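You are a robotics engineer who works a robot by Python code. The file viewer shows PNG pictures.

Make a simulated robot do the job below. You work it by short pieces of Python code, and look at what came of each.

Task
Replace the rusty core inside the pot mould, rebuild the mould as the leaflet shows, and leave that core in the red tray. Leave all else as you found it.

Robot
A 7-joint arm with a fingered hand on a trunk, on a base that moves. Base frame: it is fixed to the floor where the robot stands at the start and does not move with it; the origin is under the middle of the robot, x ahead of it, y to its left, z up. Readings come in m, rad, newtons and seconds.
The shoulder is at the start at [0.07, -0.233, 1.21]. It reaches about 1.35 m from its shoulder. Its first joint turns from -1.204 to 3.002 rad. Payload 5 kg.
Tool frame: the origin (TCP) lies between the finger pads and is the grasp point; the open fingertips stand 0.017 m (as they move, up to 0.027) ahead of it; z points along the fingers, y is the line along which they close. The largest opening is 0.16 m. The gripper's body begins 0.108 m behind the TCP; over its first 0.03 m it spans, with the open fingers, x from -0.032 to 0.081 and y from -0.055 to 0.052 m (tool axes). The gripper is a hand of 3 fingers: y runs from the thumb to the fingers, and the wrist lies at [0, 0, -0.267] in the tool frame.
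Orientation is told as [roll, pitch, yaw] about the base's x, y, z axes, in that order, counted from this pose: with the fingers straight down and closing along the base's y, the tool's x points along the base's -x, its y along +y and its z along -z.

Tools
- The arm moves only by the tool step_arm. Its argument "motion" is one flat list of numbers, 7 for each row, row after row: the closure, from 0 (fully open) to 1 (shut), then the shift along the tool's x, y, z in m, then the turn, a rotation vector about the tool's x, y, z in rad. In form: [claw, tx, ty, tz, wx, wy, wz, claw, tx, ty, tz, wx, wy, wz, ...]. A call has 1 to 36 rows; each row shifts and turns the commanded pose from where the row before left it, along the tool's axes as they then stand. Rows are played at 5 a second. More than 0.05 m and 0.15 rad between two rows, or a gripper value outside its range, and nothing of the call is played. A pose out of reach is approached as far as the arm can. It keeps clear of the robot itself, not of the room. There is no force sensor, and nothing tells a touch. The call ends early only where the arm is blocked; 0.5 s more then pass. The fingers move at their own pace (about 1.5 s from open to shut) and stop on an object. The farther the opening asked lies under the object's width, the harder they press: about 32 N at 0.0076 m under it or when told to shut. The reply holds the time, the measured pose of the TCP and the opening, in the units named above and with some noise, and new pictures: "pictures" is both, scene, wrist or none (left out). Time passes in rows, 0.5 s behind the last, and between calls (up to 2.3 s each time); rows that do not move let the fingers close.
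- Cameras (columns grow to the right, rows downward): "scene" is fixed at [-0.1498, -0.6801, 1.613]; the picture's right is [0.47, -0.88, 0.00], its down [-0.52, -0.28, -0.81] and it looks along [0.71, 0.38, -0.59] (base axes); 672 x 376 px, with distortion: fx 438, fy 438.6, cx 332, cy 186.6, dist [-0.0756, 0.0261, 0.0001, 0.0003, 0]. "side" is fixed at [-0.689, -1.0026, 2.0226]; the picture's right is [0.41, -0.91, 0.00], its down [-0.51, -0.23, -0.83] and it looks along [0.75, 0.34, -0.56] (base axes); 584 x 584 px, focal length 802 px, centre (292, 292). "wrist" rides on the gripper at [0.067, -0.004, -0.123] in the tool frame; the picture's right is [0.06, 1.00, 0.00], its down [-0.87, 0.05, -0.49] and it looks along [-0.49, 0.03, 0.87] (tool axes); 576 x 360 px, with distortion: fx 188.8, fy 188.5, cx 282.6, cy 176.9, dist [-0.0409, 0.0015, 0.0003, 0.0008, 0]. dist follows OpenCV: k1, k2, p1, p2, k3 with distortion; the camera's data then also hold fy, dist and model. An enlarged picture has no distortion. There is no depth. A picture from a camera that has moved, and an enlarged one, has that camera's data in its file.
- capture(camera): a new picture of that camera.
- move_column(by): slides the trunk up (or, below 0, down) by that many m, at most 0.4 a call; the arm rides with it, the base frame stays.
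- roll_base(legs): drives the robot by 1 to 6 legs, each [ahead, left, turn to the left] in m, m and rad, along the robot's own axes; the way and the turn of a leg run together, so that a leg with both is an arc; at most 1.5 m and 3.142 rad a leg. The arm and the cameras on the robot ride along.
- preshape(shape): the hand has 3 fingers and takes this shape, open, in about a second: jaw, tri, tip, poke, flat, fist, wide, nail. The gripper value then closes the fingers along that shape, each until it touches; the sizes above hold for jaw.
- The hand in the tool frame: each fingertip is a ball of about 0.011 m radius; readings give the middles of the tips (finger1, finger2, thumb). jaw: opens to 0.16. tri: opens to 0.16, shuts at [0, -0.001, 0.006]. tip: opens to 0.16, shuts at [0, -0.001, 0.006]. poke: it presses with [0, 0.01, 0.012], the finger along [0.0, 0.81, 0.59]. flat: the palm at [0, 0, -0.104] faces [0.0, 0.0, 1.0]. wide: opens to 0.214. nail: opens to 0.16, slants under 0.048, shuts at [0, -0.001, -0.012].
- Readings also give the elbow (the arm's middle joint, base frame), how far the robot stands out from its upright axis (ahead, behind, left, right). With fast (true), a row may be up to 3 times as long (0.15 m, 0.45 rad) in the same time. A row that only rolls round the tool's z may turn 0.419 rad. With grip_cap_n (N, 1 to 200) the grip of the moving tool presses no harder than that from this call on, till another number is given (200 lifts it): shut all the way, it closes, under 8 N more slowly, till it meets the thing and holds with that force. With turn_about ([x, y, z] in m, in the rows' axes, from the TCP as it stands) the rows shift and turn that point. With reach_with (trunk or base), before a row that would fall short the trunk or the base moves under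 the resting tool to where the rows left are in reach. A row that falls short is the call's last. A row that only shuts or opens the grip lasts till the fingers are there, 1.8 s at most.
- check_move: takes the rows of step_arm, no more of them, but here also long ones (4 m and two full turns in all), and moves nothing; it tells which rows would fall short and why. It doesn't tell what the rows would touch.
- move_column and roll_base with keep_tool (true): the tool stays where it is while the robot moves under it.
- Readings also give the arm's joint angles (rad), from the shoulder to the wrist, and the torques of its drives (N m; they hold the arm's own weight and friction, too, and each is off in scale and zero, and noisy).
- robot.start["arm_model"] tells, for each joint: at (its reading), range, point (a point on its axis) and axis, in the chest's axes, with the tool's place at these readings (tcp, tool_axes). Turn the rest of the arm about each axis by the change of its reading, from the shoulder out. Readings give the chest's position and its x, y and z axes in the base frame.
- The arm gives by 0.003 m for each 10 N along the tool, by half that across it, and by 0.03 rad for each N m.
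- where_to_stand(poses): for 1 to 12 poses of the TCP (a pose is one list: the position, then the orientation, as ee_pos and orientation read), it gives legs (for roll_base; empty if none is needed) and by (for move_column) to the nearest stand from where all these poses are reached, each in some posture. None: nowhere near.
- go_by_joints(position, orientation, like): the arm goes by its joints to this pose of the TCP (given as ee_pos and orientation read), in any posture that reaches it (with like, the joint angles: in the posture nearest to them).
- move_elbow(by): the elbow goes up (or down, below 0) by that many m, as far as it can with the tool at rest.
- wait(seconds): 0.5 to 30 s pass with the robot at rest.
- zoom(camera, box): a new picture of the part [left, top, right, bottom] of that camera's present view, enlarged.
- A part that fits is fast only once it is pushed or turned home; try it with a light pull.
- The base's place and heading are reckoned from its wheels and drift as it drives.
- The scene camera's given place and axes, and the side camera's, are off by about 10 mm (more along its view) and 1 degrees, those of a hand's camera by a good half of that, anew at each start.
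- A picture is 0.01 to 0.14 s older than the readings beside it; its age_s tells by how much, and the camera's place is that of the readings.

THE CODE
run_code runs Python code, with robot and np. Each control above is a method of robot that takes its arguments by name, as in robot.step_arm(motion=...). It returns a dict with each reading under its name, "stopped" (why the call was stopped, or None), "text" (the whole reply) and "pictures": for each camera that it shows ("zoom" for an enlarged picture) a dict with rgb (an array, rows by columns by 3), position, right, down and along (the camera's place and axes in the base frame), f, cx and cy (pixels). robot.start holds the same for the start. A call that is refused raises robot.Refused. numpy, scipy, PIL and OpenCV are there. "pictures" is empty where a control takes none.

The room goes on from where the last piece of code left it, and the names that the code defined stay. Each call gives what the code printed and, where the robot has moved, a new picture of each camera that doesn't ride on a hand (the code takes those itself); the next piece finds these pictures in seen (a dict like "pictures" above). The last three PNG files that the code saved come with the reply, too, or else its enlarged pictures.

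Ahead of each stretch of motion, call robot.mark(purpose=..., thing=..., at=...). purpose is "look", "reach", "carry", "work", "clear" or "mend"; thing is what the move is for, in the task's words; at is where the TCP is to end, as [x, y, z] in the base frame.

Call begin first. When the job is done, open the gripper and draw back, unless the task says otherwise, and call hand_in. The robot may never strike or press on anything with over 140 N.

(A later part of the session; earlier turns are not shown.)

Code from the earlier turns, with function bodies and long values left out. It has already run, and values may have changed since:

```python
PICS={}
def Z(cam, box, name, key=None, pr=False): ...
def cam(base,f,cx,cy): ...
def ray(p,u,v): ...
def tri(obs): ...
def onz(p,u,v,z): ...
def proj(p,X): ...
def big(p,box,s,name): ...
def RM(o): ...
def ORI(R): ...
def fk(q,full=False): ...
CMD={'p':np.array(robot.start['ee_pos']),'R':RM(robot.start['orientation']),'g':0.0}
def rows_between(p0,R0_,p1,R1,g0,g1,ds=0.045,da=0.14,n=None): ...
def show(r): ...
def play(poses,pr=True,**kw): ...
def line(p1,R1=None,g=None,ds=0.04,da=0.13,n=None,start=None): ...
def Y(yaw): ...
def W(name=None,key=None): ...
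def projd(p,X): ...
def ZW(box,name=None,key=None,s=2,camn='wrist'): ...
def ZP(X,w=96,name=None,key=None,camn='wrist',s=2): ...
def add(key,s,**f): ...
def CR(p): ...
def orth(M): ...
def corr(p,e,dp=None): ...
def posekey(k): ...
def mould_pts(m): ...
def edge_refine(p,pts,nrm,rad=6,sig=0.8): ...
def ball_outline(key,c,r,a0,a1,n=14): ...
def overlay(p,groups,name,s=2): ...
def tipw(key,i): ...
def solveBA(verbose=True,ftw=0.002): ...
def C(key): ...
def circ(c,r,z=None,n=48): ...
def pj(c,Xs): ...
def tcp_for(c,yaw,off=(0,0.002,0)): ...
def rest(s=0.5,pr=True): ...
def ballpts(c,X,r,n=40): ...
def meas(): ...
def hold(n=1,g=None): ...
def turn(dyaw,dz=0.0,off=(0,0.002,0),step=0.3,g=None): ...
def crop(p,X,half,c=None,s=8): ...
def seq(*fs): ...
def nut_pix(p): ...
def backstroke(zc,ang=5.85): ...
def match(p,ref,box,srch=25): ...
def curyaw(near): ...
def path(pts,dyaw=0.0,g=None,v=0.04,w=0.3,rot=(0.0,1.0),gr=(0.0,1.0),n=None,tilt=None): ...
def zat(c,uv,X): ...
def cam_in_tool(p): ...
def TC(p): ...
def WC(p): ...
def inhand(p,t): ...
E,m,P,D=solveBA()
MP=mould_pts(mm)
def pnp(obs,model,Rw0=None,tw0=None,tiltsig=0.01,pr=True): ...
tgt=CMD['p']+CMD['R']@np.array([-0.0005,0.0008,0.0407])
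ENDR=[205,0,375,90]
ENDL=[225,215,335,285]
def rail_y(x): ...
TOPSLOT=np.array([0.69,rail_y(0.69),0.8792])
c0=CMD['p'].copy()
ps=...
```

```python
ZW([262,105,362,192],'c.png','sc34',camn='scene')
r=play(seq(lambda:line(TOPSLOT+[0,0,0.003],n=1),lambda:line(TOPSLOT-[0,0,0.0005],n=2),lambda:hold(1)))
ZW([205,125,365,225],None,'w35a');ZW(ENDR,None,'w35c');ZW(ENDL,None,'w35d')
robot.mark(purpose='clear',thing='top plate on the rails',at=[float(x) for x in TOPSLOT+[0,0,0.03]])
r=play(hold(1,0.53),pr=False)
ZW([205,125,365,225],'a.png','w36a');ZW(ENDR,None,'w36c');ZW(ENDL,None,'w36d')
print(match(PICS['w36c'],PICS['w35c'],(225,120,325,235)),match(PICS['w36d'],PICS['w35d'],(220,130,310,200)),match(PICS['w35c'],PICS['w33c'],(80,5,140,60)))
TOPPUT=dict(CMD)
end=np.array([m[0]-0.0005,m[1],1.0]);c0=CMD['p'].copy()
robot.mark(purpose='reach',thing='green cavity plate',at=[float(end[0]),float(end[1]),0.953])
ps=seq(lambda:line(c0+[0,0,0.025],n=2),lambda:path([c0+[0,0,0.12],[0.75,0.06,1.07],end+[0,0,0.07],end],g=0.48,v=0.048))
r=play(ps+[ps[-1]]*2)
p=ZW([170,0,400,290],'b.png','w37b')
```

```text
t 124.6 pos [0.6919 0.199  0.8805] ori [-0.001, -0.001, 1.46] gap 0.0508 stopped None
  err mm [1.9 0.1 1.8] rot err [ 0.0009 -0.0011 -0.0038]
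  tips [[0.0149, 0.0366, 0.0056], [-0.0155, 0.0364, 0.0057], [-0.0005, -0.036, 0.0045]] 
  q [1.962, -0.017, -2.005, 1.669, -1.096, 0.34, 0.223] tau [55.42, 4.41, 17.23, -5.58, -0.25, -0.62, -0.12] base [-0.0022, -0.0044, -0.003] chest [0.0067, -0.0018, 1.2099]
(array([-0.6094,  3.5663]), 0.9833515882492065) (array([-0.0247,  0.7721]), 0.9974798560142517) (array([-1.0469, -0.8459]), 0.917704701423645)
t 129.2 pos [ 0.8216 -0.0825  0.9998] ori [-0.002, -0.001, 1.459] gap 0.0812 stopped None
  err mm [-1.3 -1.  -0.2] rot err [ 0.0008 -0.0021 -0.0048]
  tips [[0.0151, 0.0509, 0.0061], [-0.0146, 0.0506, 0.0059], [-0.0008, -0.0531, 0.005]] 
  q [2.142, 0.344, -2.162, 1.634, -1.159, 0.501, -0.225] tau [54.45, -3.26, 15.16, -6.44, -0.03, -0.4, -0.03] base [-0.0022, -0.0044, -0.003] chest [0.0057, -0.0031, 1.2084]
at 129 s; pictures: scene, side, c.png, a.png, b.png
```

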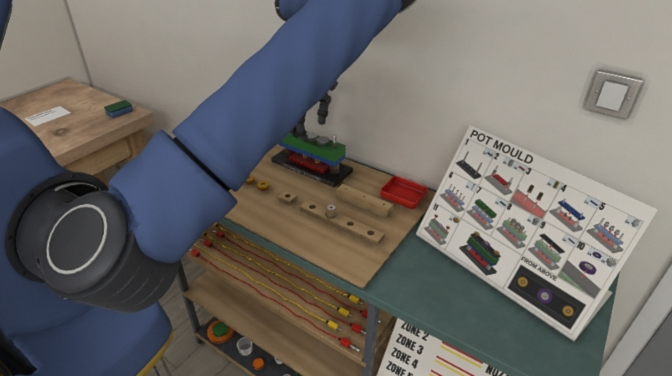

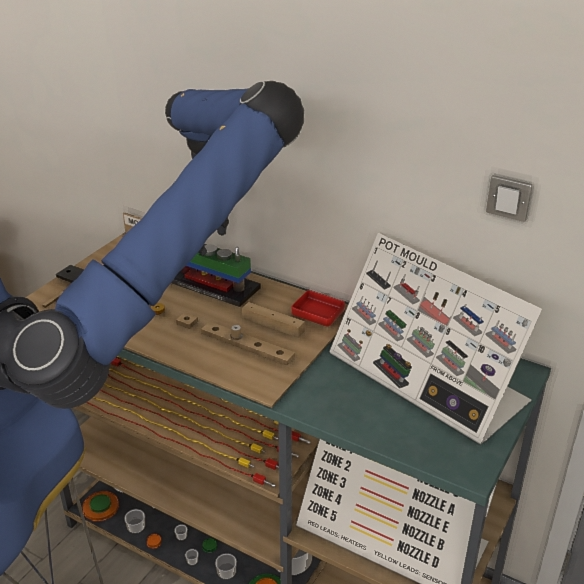

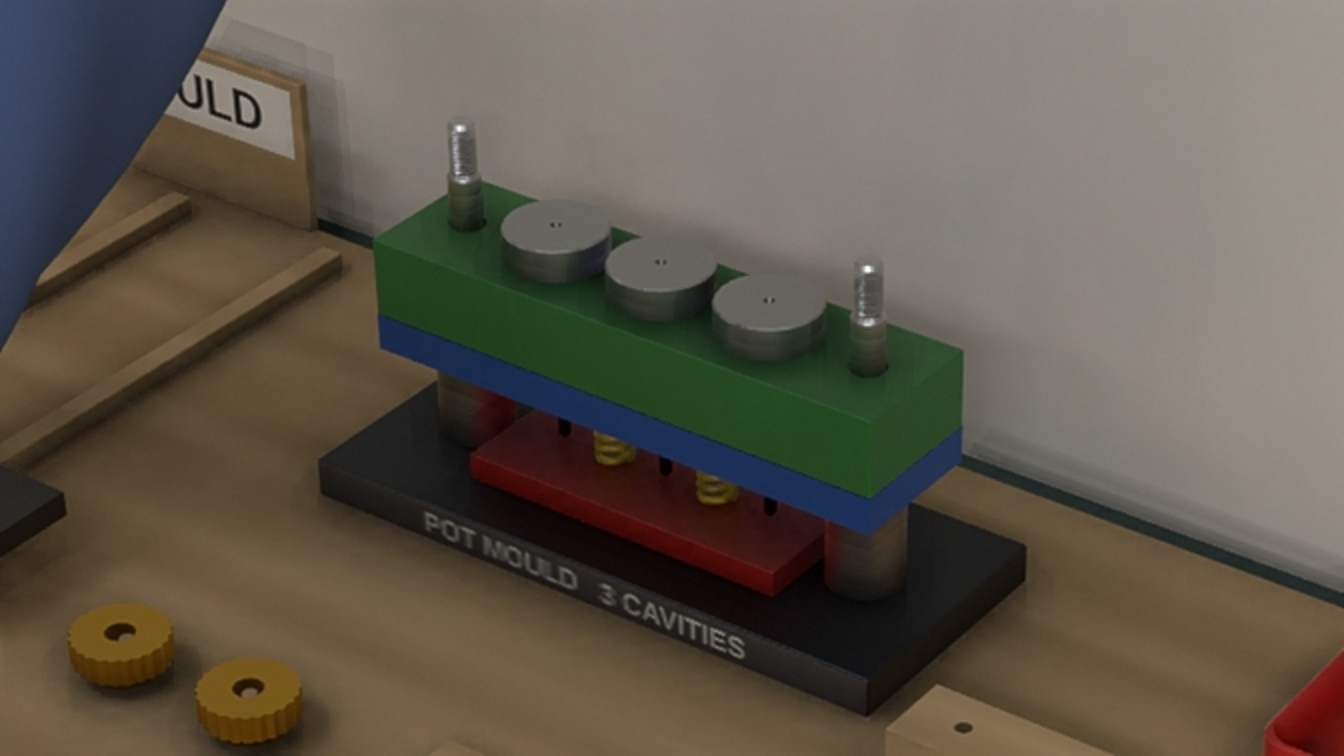

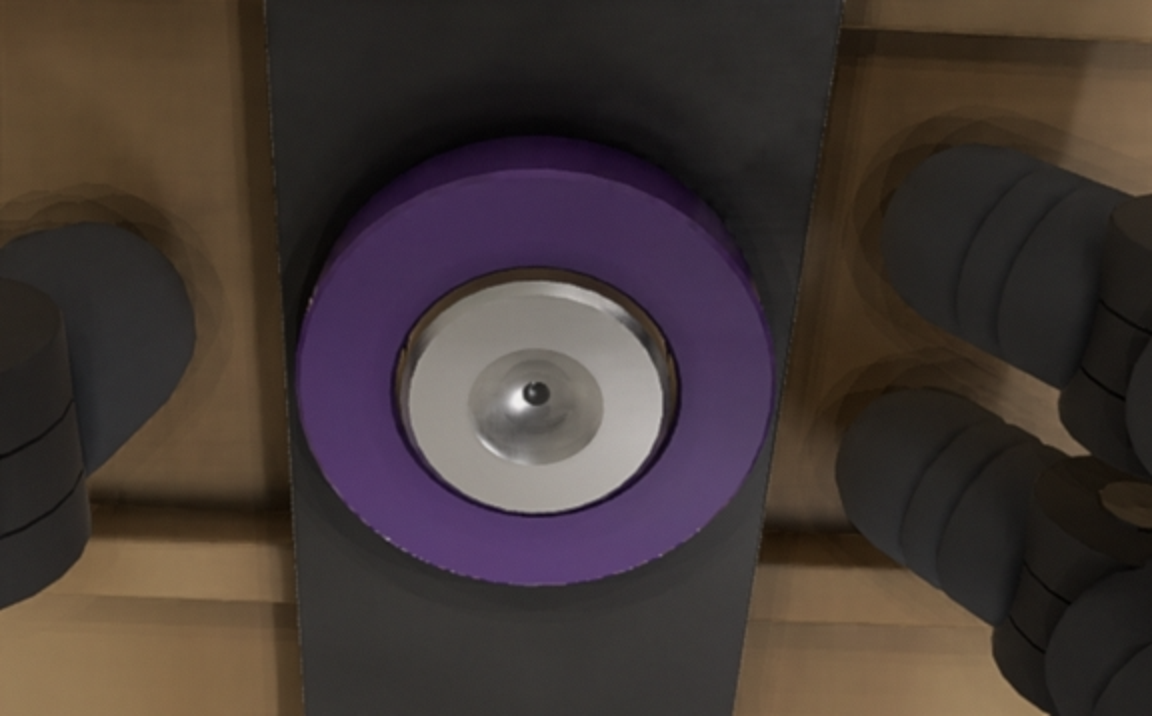

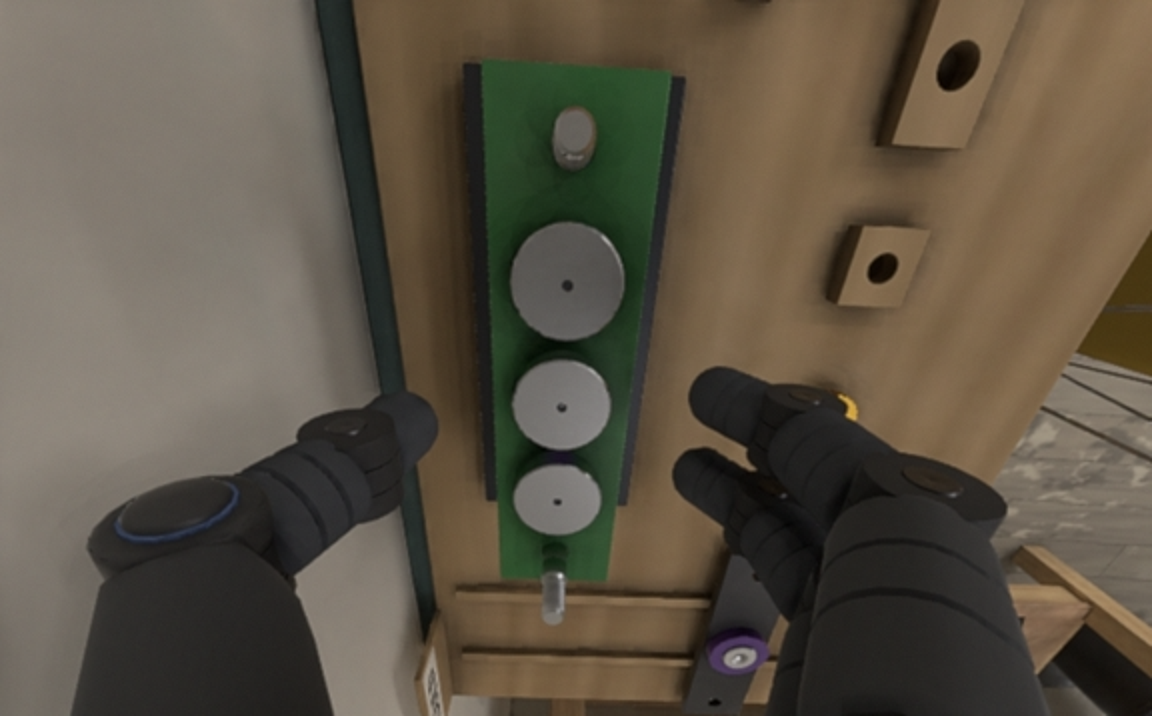

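```python
ZW([225,10,355,90],'a.png','w37c');ZW([230,200,326,262],'b.png','w37d');ZW([225,85,345,215],'c.png','w37a')
```

```text
at 129 s; pictures: a.png, b.png, c.png
```

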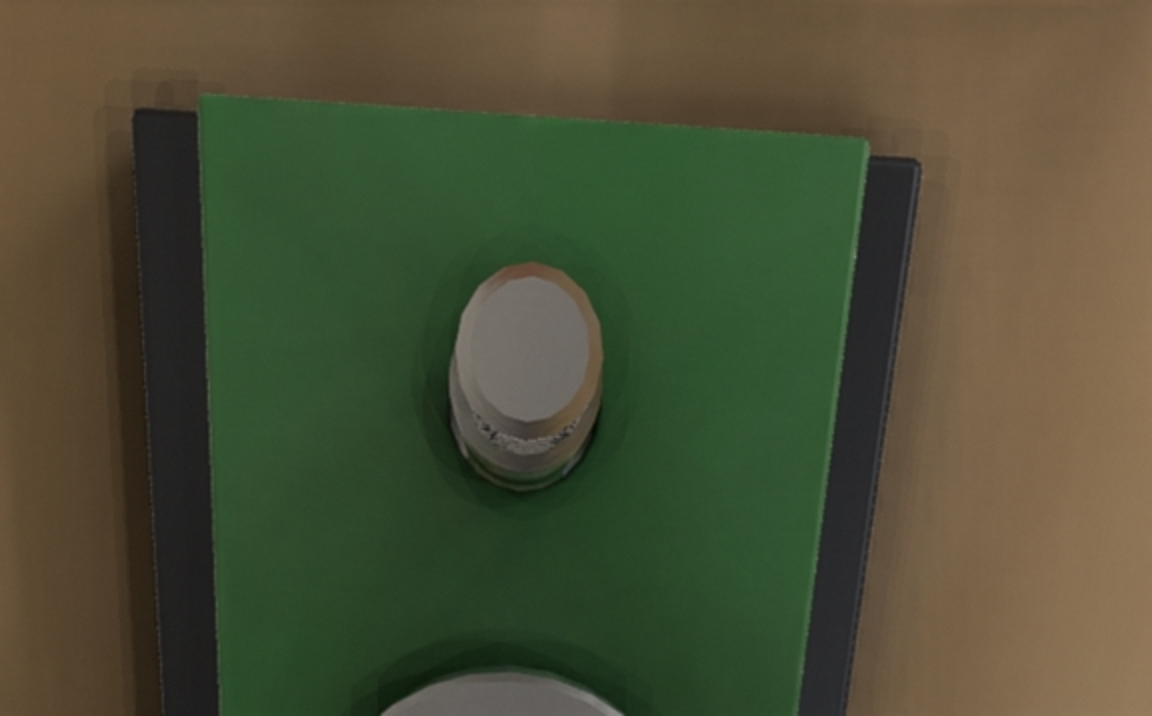

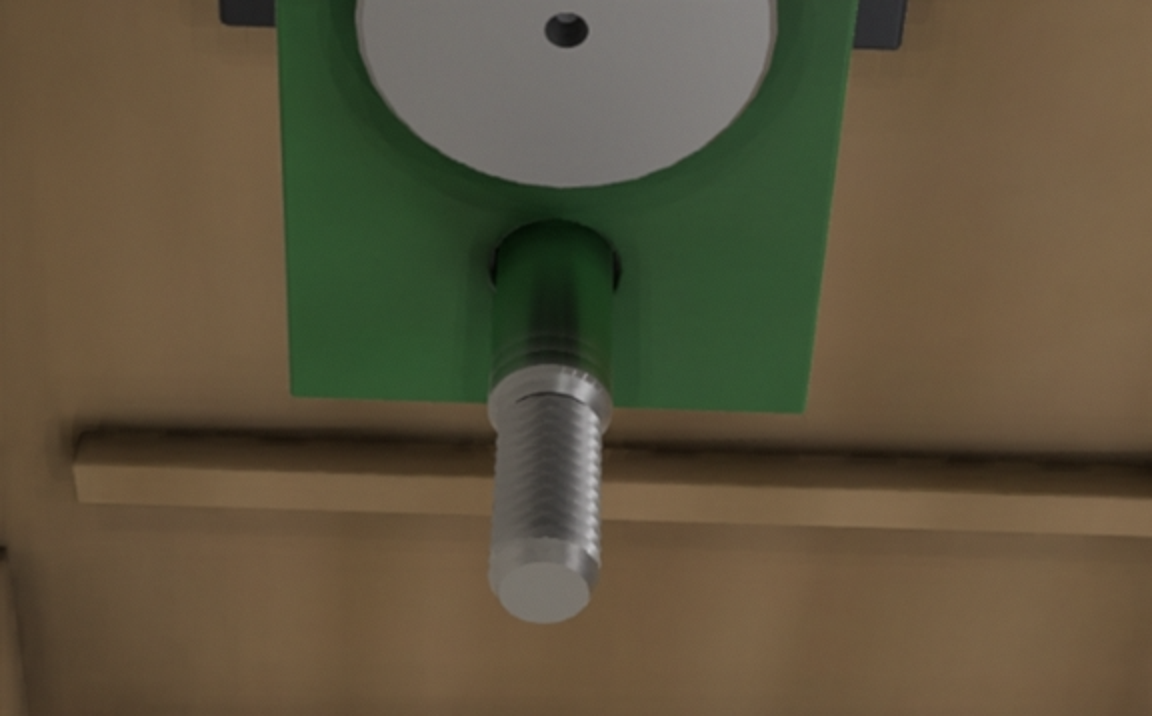

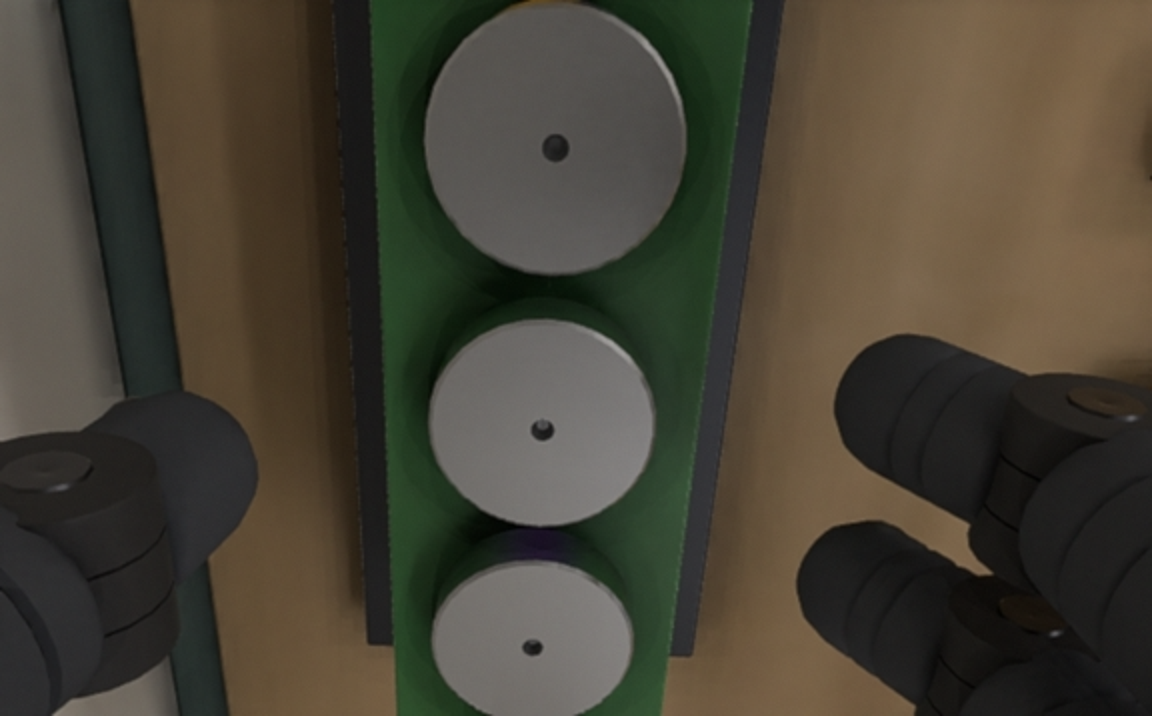

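```python
ob=[('w37c','g_br',(199,94)),('w37c','g_fr',(870,140)),('w37c','studR',(530,349)),('w37d','g_bl',(291,396)),('w37d','g_fl',(804,413)),('w37d','studL',(544,593)),
    ('w37c','b_br',(132,110)),('w37c','b_fr',(921,160)),('w37d','b_bl',(221,25)),('w37d','b_fl',(902,49))]
R_,t_=pnp(ob,MP)
print('green top centre in tool',R_@np.array([0,0,m[11]])+t_)
def in_model(key,uv,z,R,t):
    c=TC(PICS[key]);o,d=ray(c,uv[0]/2,uv[1]/2);o=R.T@(o-t);d=R.T@d;return o+d*(z-o[2])/d[2]
for uv in((555,148),(542,430),(532,647)):print(in_model('w37a',uv,0.973,R_,t_))
```

```text
pnp: offset from prior (as seen from the command) mm [-0.1   1.81  0.96] rot mrad [-0.9  1.8  3.3] res px [ 2.  -0.3 -3.3 -2.  -0.3  0.5  2.9  2.7 -1.   2.1  0.2  0.1  2.2 -1.1
 -0.4  0.9  1.7 -2.4 -3.9 -1.2]
green top centre in tool [-0.0019 -0.0002  0.0388]
[ 0.0001 -0.045   0.973 ]
[ 0.0001 -0.0006  0.973 ]
[0.0002 0.0438 0.973 ]
at 129 s; pictures: none, as the robot has not moved
```

```python
tgt=CMD['p']+CMD['R']@np.array([-0.0014,0.0002,0.0455])
Rg=Y(curyaw(1.46)+0.002)
r=play(seq(lambda:line(tgt+[0,0,0.012],Rg,g=0.55,n=2),lambda:line(tgt,n=2),lambda:hold(1),lambda:hold(1,1.0)),grip_cap_n=32)
ZW([205,125,365,225],'a.png','w38a');ZW(ENDR,None,'w38c');ZW(ENDL,None,'w38d')
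GRNGRIP=dict(CMD)
robot.mark(purpose='carry',thing='green cavity plate with inserts to the rails',at=[0.825,float(rail_y(0.825)),0.892])
r=play(seq(lambda:line(CMD['p']+[0,0,0.004],n=1),lambda:line(CMD['p']+[0,0,0.016],n=2)))
ZW([205,125,365,225],'b.png','w39a')
ZW([262,105,362,192],'c.png','sc39',camn='scene')
```

```text
t 132.0 pos [ 0.8239 -0.0789  0.9531] ori [-0.001, 0.0, 1.46] gap 0.0512 stopped None
  err mm [ 1.1  1.2 -1.4] rot err [-0.0001 -0.001  -0.0058]
  tips [[0.0147, 0.0352, 0.0061], [-0.0156, 0.0372, 0.0058], [-0.0001, -0.0376, 0.0041]] 
  q [2.084, 0.344, -2.164, 1.642, -1.133, 0.445, -0.206] tau [58.67, -3.58, 17.82, -4.97, -0.33, 0.25, -0.16] base [-0.0022, -0.0044, -0.003] chest [0.006, -0.0037, 1.2089]
t 133.1 pos [ 0.8227 -0.0797  0.9756] ori [-0.002, -0.002, 1.46] gap 0.0511 stopped None
  err mm [-0.1  0.4  1.1] rot err [ 0.0018 -0.0022 -0.0058]
  tips [[0.0148, 0.0356, 0.0058], [-0.0156, 0.0372, 0.0058], [-0.0001, -0.0354, 0.004]] 
  q [2.114, 0.342, -2.166, 1.642, -1.14, 0.471, -0.209] tau [64.23, -3.58, 19.47, -9.27, -0.12, -0.19, -0.19] base [-0.0022, -0.0044, -0.003] chest [0.0065, -0.0038, 1.2093]
at 133 s; pictures: scene, side, a.png, b.png, c.png
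```

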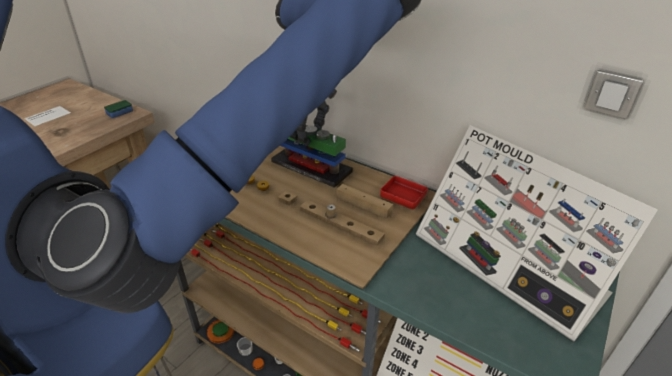

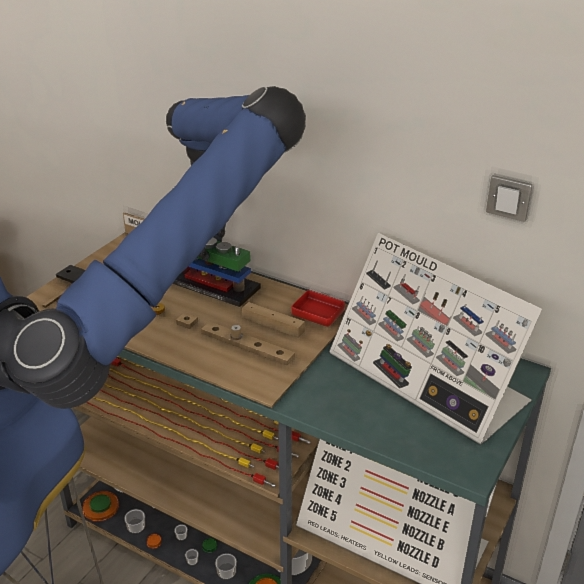

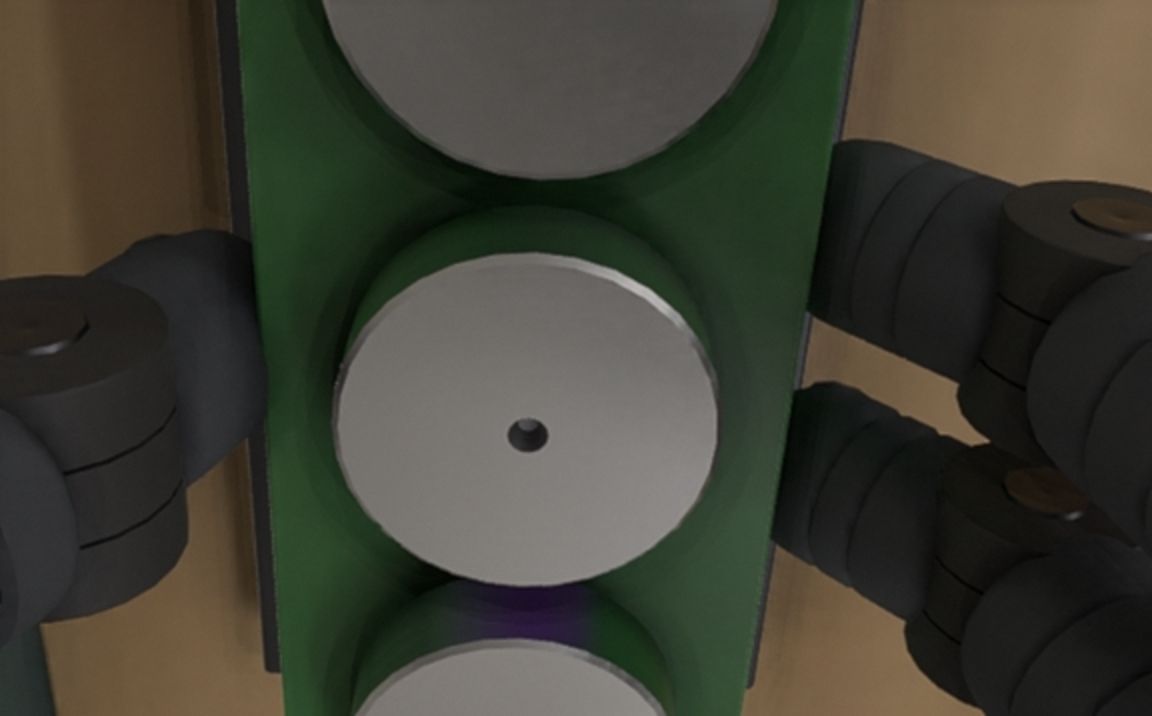

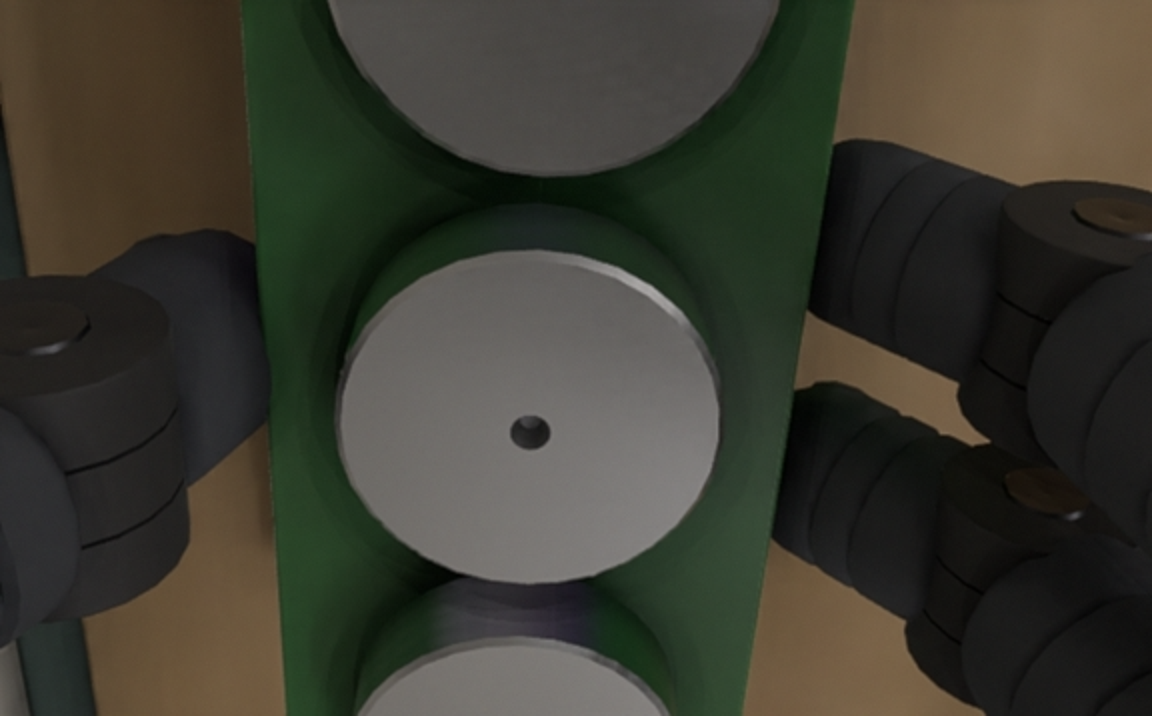

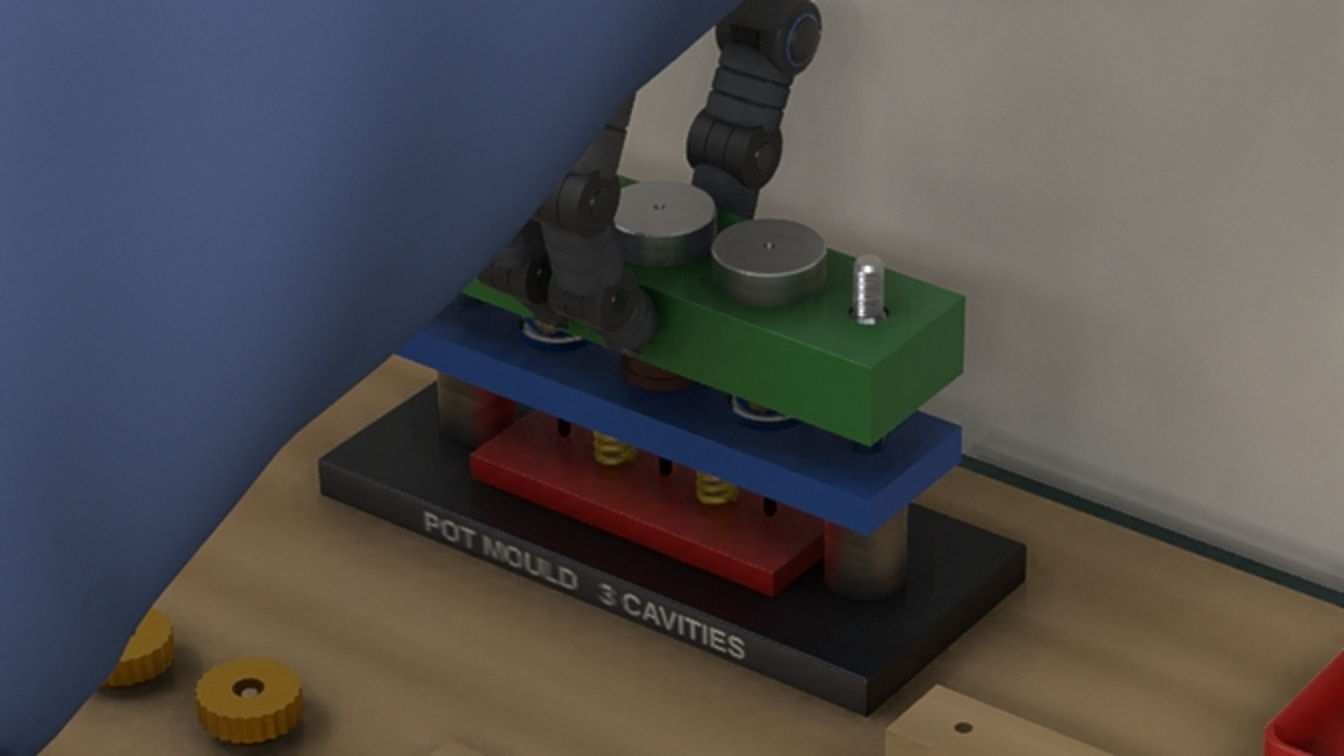

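```python
r=play(line(CMD['p']+[0,0,0.058],n=5))
ZW(ENDR,'a.png','w40c');ZW(ENDL,None,'w40d');ZW([262,105,362,192],'b.png','sc40',camn='scene')
assert abs(r['ee_pos'][2]-CMD['p'][2])<0.003
GRNSLOT=np.array([0.825,rail_y(0.825),0.892]);c0=CMD['p'].copy()
ps=path([c0+[0,0,0.035],[0.826,0.10,1.075],GRNSLOT+[0,0,0.15],GRNSLOT+[0,0,0.012]],v=0.04)
print(np.array([q[0] for q in ps]))
```

```text
t 134.6 pos [ 0.8251 -0.0804  1.034 ] ori [-0.001, 0.0, 1.46] gap 0.0511 stopped None
  err mm [ 2.3 -0.3  1.5] rot err [-0.0001 -0.001  -0.0058]
  tips [[0.0148, 0.0356, 0.0058], [-0.0156, 0.0372, 0.0058], [-0.0001, -0.0354, 0.004]] 
  q [2.176, 0.339, -2.149, 1.618, -1.192, 0.543, -0.241] tau [63.72, -3.08, 19.02, -10.14, -0.25, -0.36, -0.04] base [-0.0022, -0.0044, -0.003] chest [0.0076, -0.0037, 1.2102]
[[ 0.8229 -0.0762  1.0458]
 [ 0.8232 -0.0599  1.0586]
 [ 0.8236 -0.0344  1.0665]
 [ 0.8242 -0.0033  1.0705]
 [ 0.8248  0.0315  1.0719]
 [ 0.8253  0.0687  1.0713]
 [ 0.8256  0.1068  1.0676]
 [ 0.8255  0.1438  1.0578]
 [ 0.8252  0.1674  1.0301]
 [ 0.8251  0.1773  0.9968]
 [ 0.825   0.1817  0.9657]
 [ 0.825   0.1836  0.939 ]
 [ 0.825   0.1843  0.918 ]
 [ 0.825   0.1844  0.904 ]]
at 135 s; pictures: scene, side, a.png, b.png
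```

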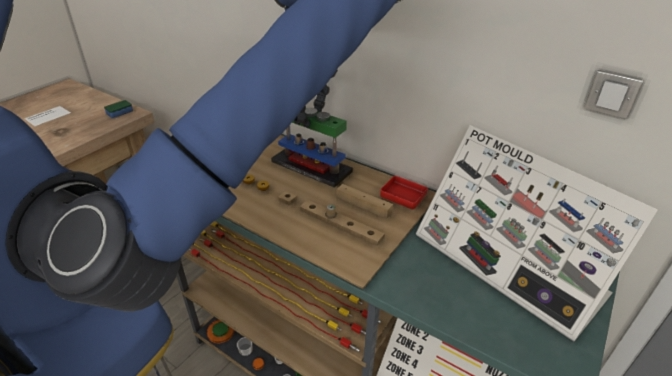

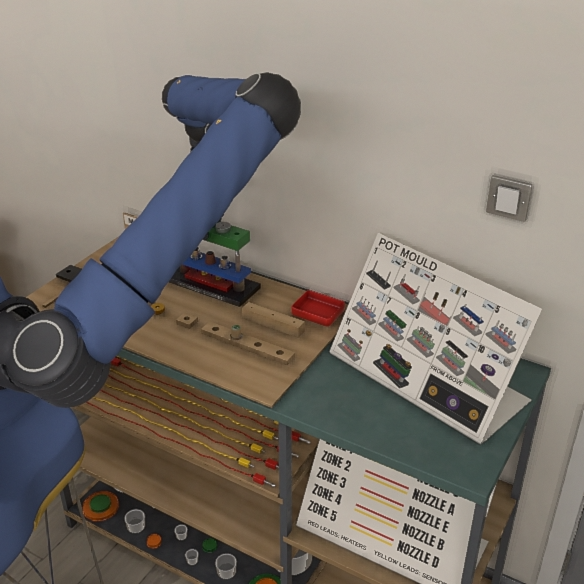

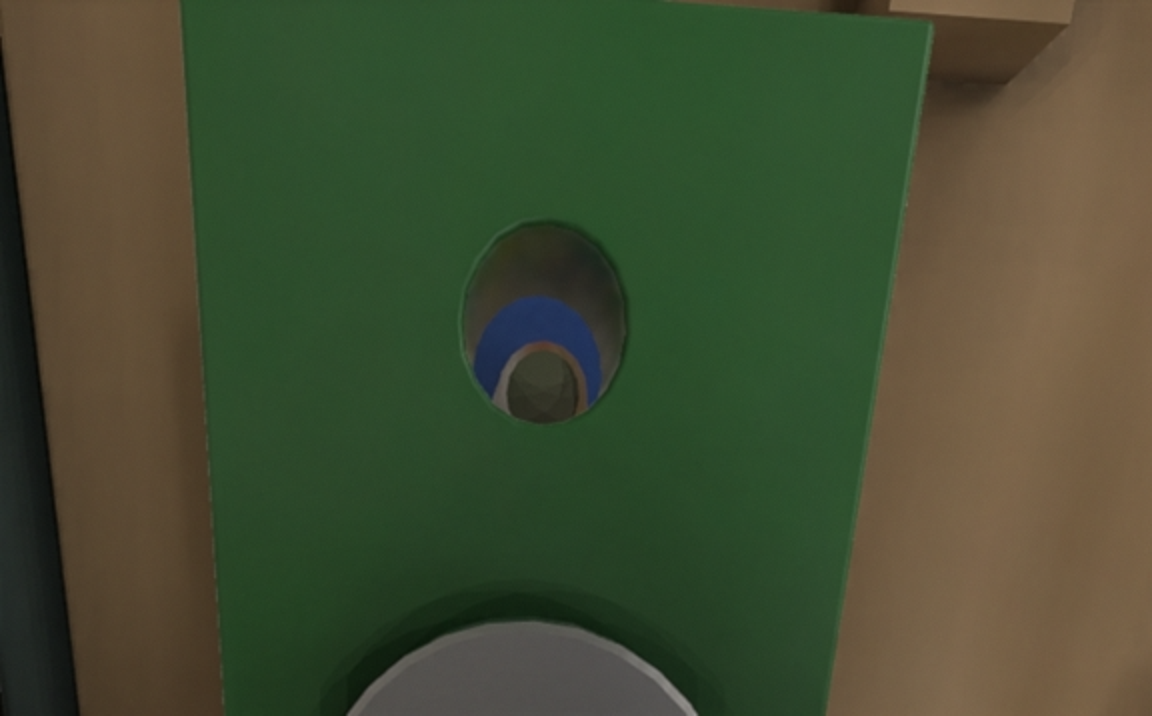

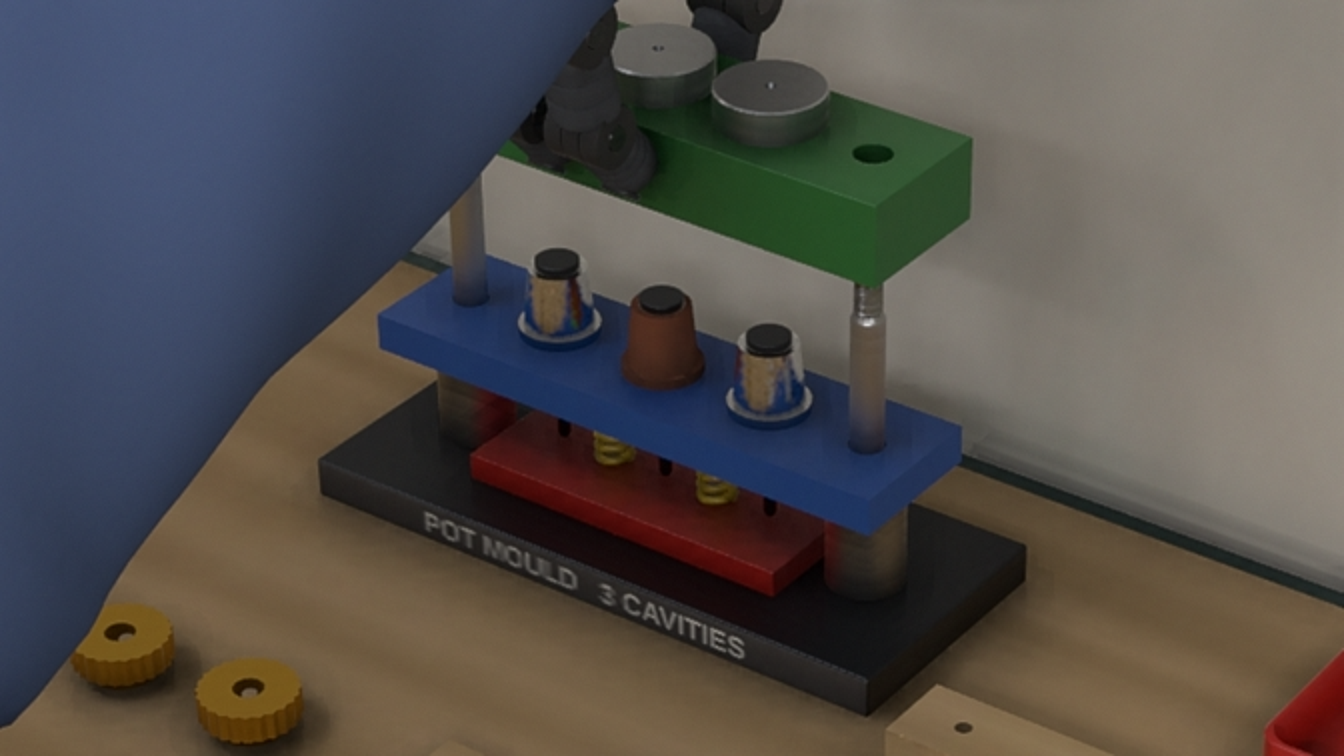

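```python
r=play(seq(lambda:ps,lambda:line(GRNSLOT+[0,0,0.004],n=1),lambda:line(GRNSLOT,n=2),lambda:hold(1)))
ZW([205,125,365,225],'a.png','w41a');ZW(ENDR,None,'w41c');ZW(ENDL,None,'w41d')
W('b.png')
ZW([282,120,338,168],'c.png','sc41',camn='scene')
```

```text
t 138.3 pos [0.8265 0.1861 0.8941] ori [-0.001, 0.0, 1.459] gap 0.0509 stopped None
  err mm [1.5 1.7 2.1] rot err [-0.0001 -0.001  -0.0068]
  tips [[0.0148, 0.0356, 0.0058], [-0.0156, 0.0372, 0.0058], [-0.0001, -0.0354, 0.004]] 
  q [1.944, -0.065, -2.094, 1.335, -1.117, 0.478, -0.047] tau [67.62, 5.44, 18.26, -8.3, -0.29, -0.33, -0.01] base [-0.0022, -0.0044, -0.003] chest [0.0083, -0.0003, 1.2091]
at 138 s; pictures: scene, side, a.png, b.png, c.png
```

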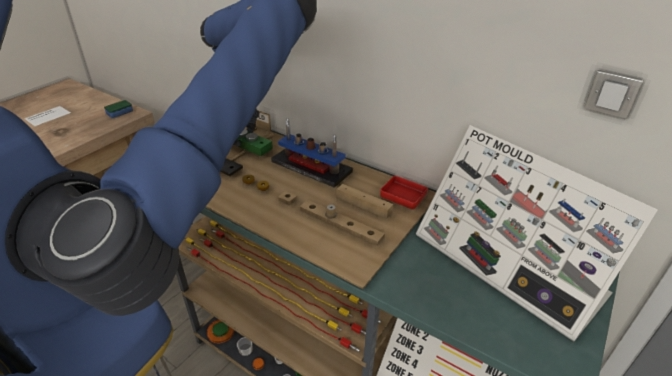

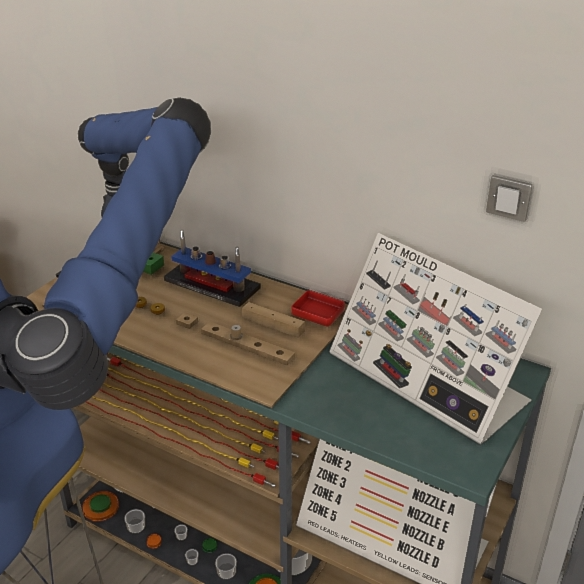

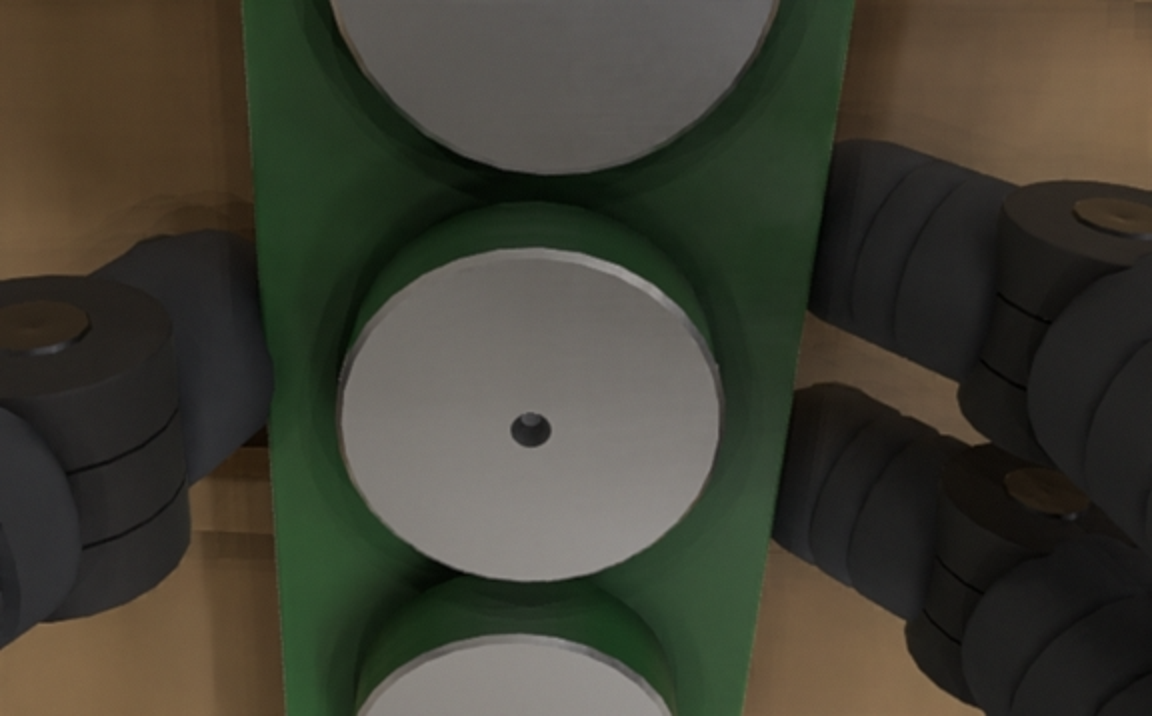

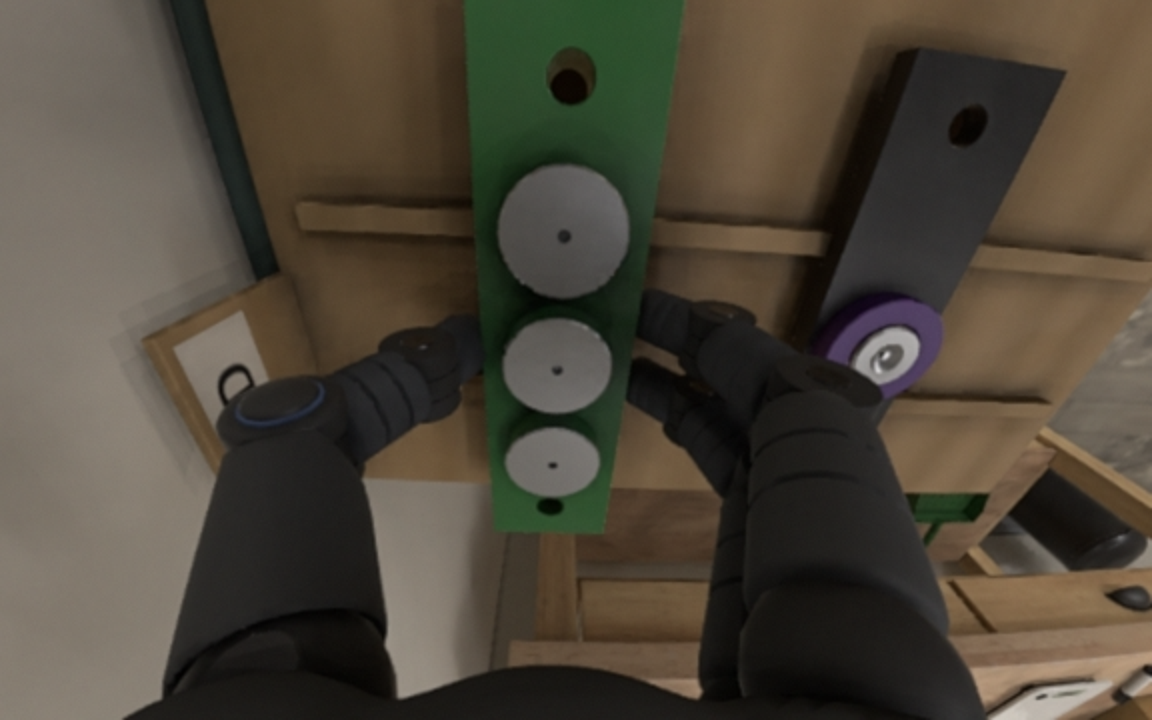

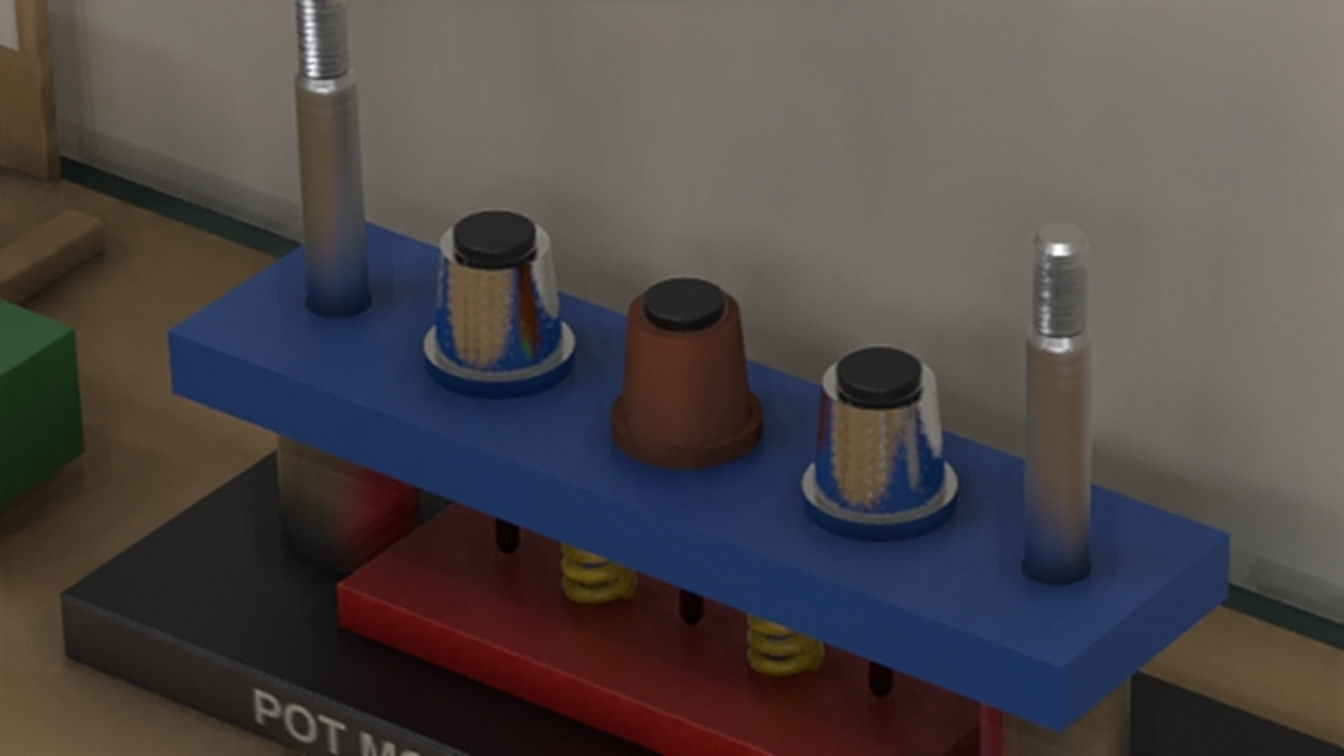

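```python
r=play(seq(lambda:line(CMD['p']-[0,0,0.0015],n=1),lambda:hold(1)))
ZW([205,125,365,225],None,'w42a')
robot.mark(purpose='clear',thing='green cavity plate on the rails',at=[float(x) for x in CMD['p']+[0,0,0.05]])
r=play(hold(1,0.54))
ZW([205,125,365,225],'a.png','w43a');ZW(ENDR,None,'w43c');ZW(ENDL,None,'w43d')
print(match(PICS['w42a'],PICS['w41a'],(245,195,285,235)),match(PICS['w43a'],PICS['w42a'],(245,195,285,235)))
GRNPUT=dict(CMD)
end=np.array([m[0]-0.002,m[1]+0.001,0.995]);c0=CMD['p'].copy()
robot.mark(purpose='reach',thing='rusty core',at=[float(end[0]),float(end[1]),0.951])
ps=seq(lambda:line(c0+[0,0,0.045],n=3),lambda:path([c0+[0,0,0.16],[0.823,0.03,1.075],end+[0,0,0.075],end],g=0.70,v=0.048))
r=play(ps+[ps[-1]]*2)
ZW([225,85,345,215],'b.png','w44a');ZW([225,10,355,90],None,'w44c');ZW([230,190,326,262],None,'w44d')
ZW([170,0,400,290],'c.png','w44b')
```

```text
t 139.3 pos [0.8254 0.1863 0.8928] ori [0.001, 0.0, 1.459] gap 0.0509 stopped None
  err mm [0.4 1.9 2.3] rot err [ 0.0001  0.001  -0.0068]
  tips [[0.0145, 0.035, 0.0055], [-0.0156, 0.0372, 0.0058], [-0.0001, -0.0354, 0.004]] 
  q [1.943, -0.065, -2.094, 1.335, -1.117, 0.478, -0.047] tau [64.84, 5.08, 17.49, -7.64, -0.33, -0.23, -0.13] base [-0.0022, -0.0044, -0.003] chest [0.0081, -0.0003, 1.2091]
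t 140.5 pos [0.8254 0.1855 0.8921] ori [-0.001, 0.0, 1.459] gap 0.0732 stopped None
  err mm [0.4 1.1 1.6] rot err [-0.0001 -0.001  -0.0068]
  tips [[0.0149, 0.0476, 0.0059], [-0.0153, 0.047, 0.0055], [-0.0004, -0.0493, 0.0054]] 
  q [1.941, -0.065, -2.094, 1.335, -1.117, 0.475, -0.047] tau [58.48, 3.4, 13.98, -6.85, -0.27, -0.26, -0.17] base [-0.0022, -0.0044, -0.003] chest [0.0052, -0.0009, 1.2089]
(array([-1.1063,  0.8084]), 0.9978528618812561) (array([-2.6359,  6.9199]), 0.9958458542823792)
t 144.8 pos [ 0.8213 -0.0795  0.9964] ori [-0.001, 0.0, 1.459] gap 0.0486 stopped None
  err mm [-0.1  1.   1.4] rot err [-0.0001 -0.001  -0.0068]
  tips [[0.0152, 0.0339, 0.0057], [-0.0152, 0.0341, 0.0061], [-0.0001, -0.0347, 0.005]] 
  q [2.138, 0.34, -2.161, 1.639, -1.155, 0.497, -0.216] tau [54.74, -3.2, 15.05, -7.28, -0.3, -0.26, -0.17] base [-0.0022, -0.0044, -0.003] chest [0.0054, -0.0033, 1.2102]
at 145 s; pictures: scene, side, a.png, b.png, c.png
```

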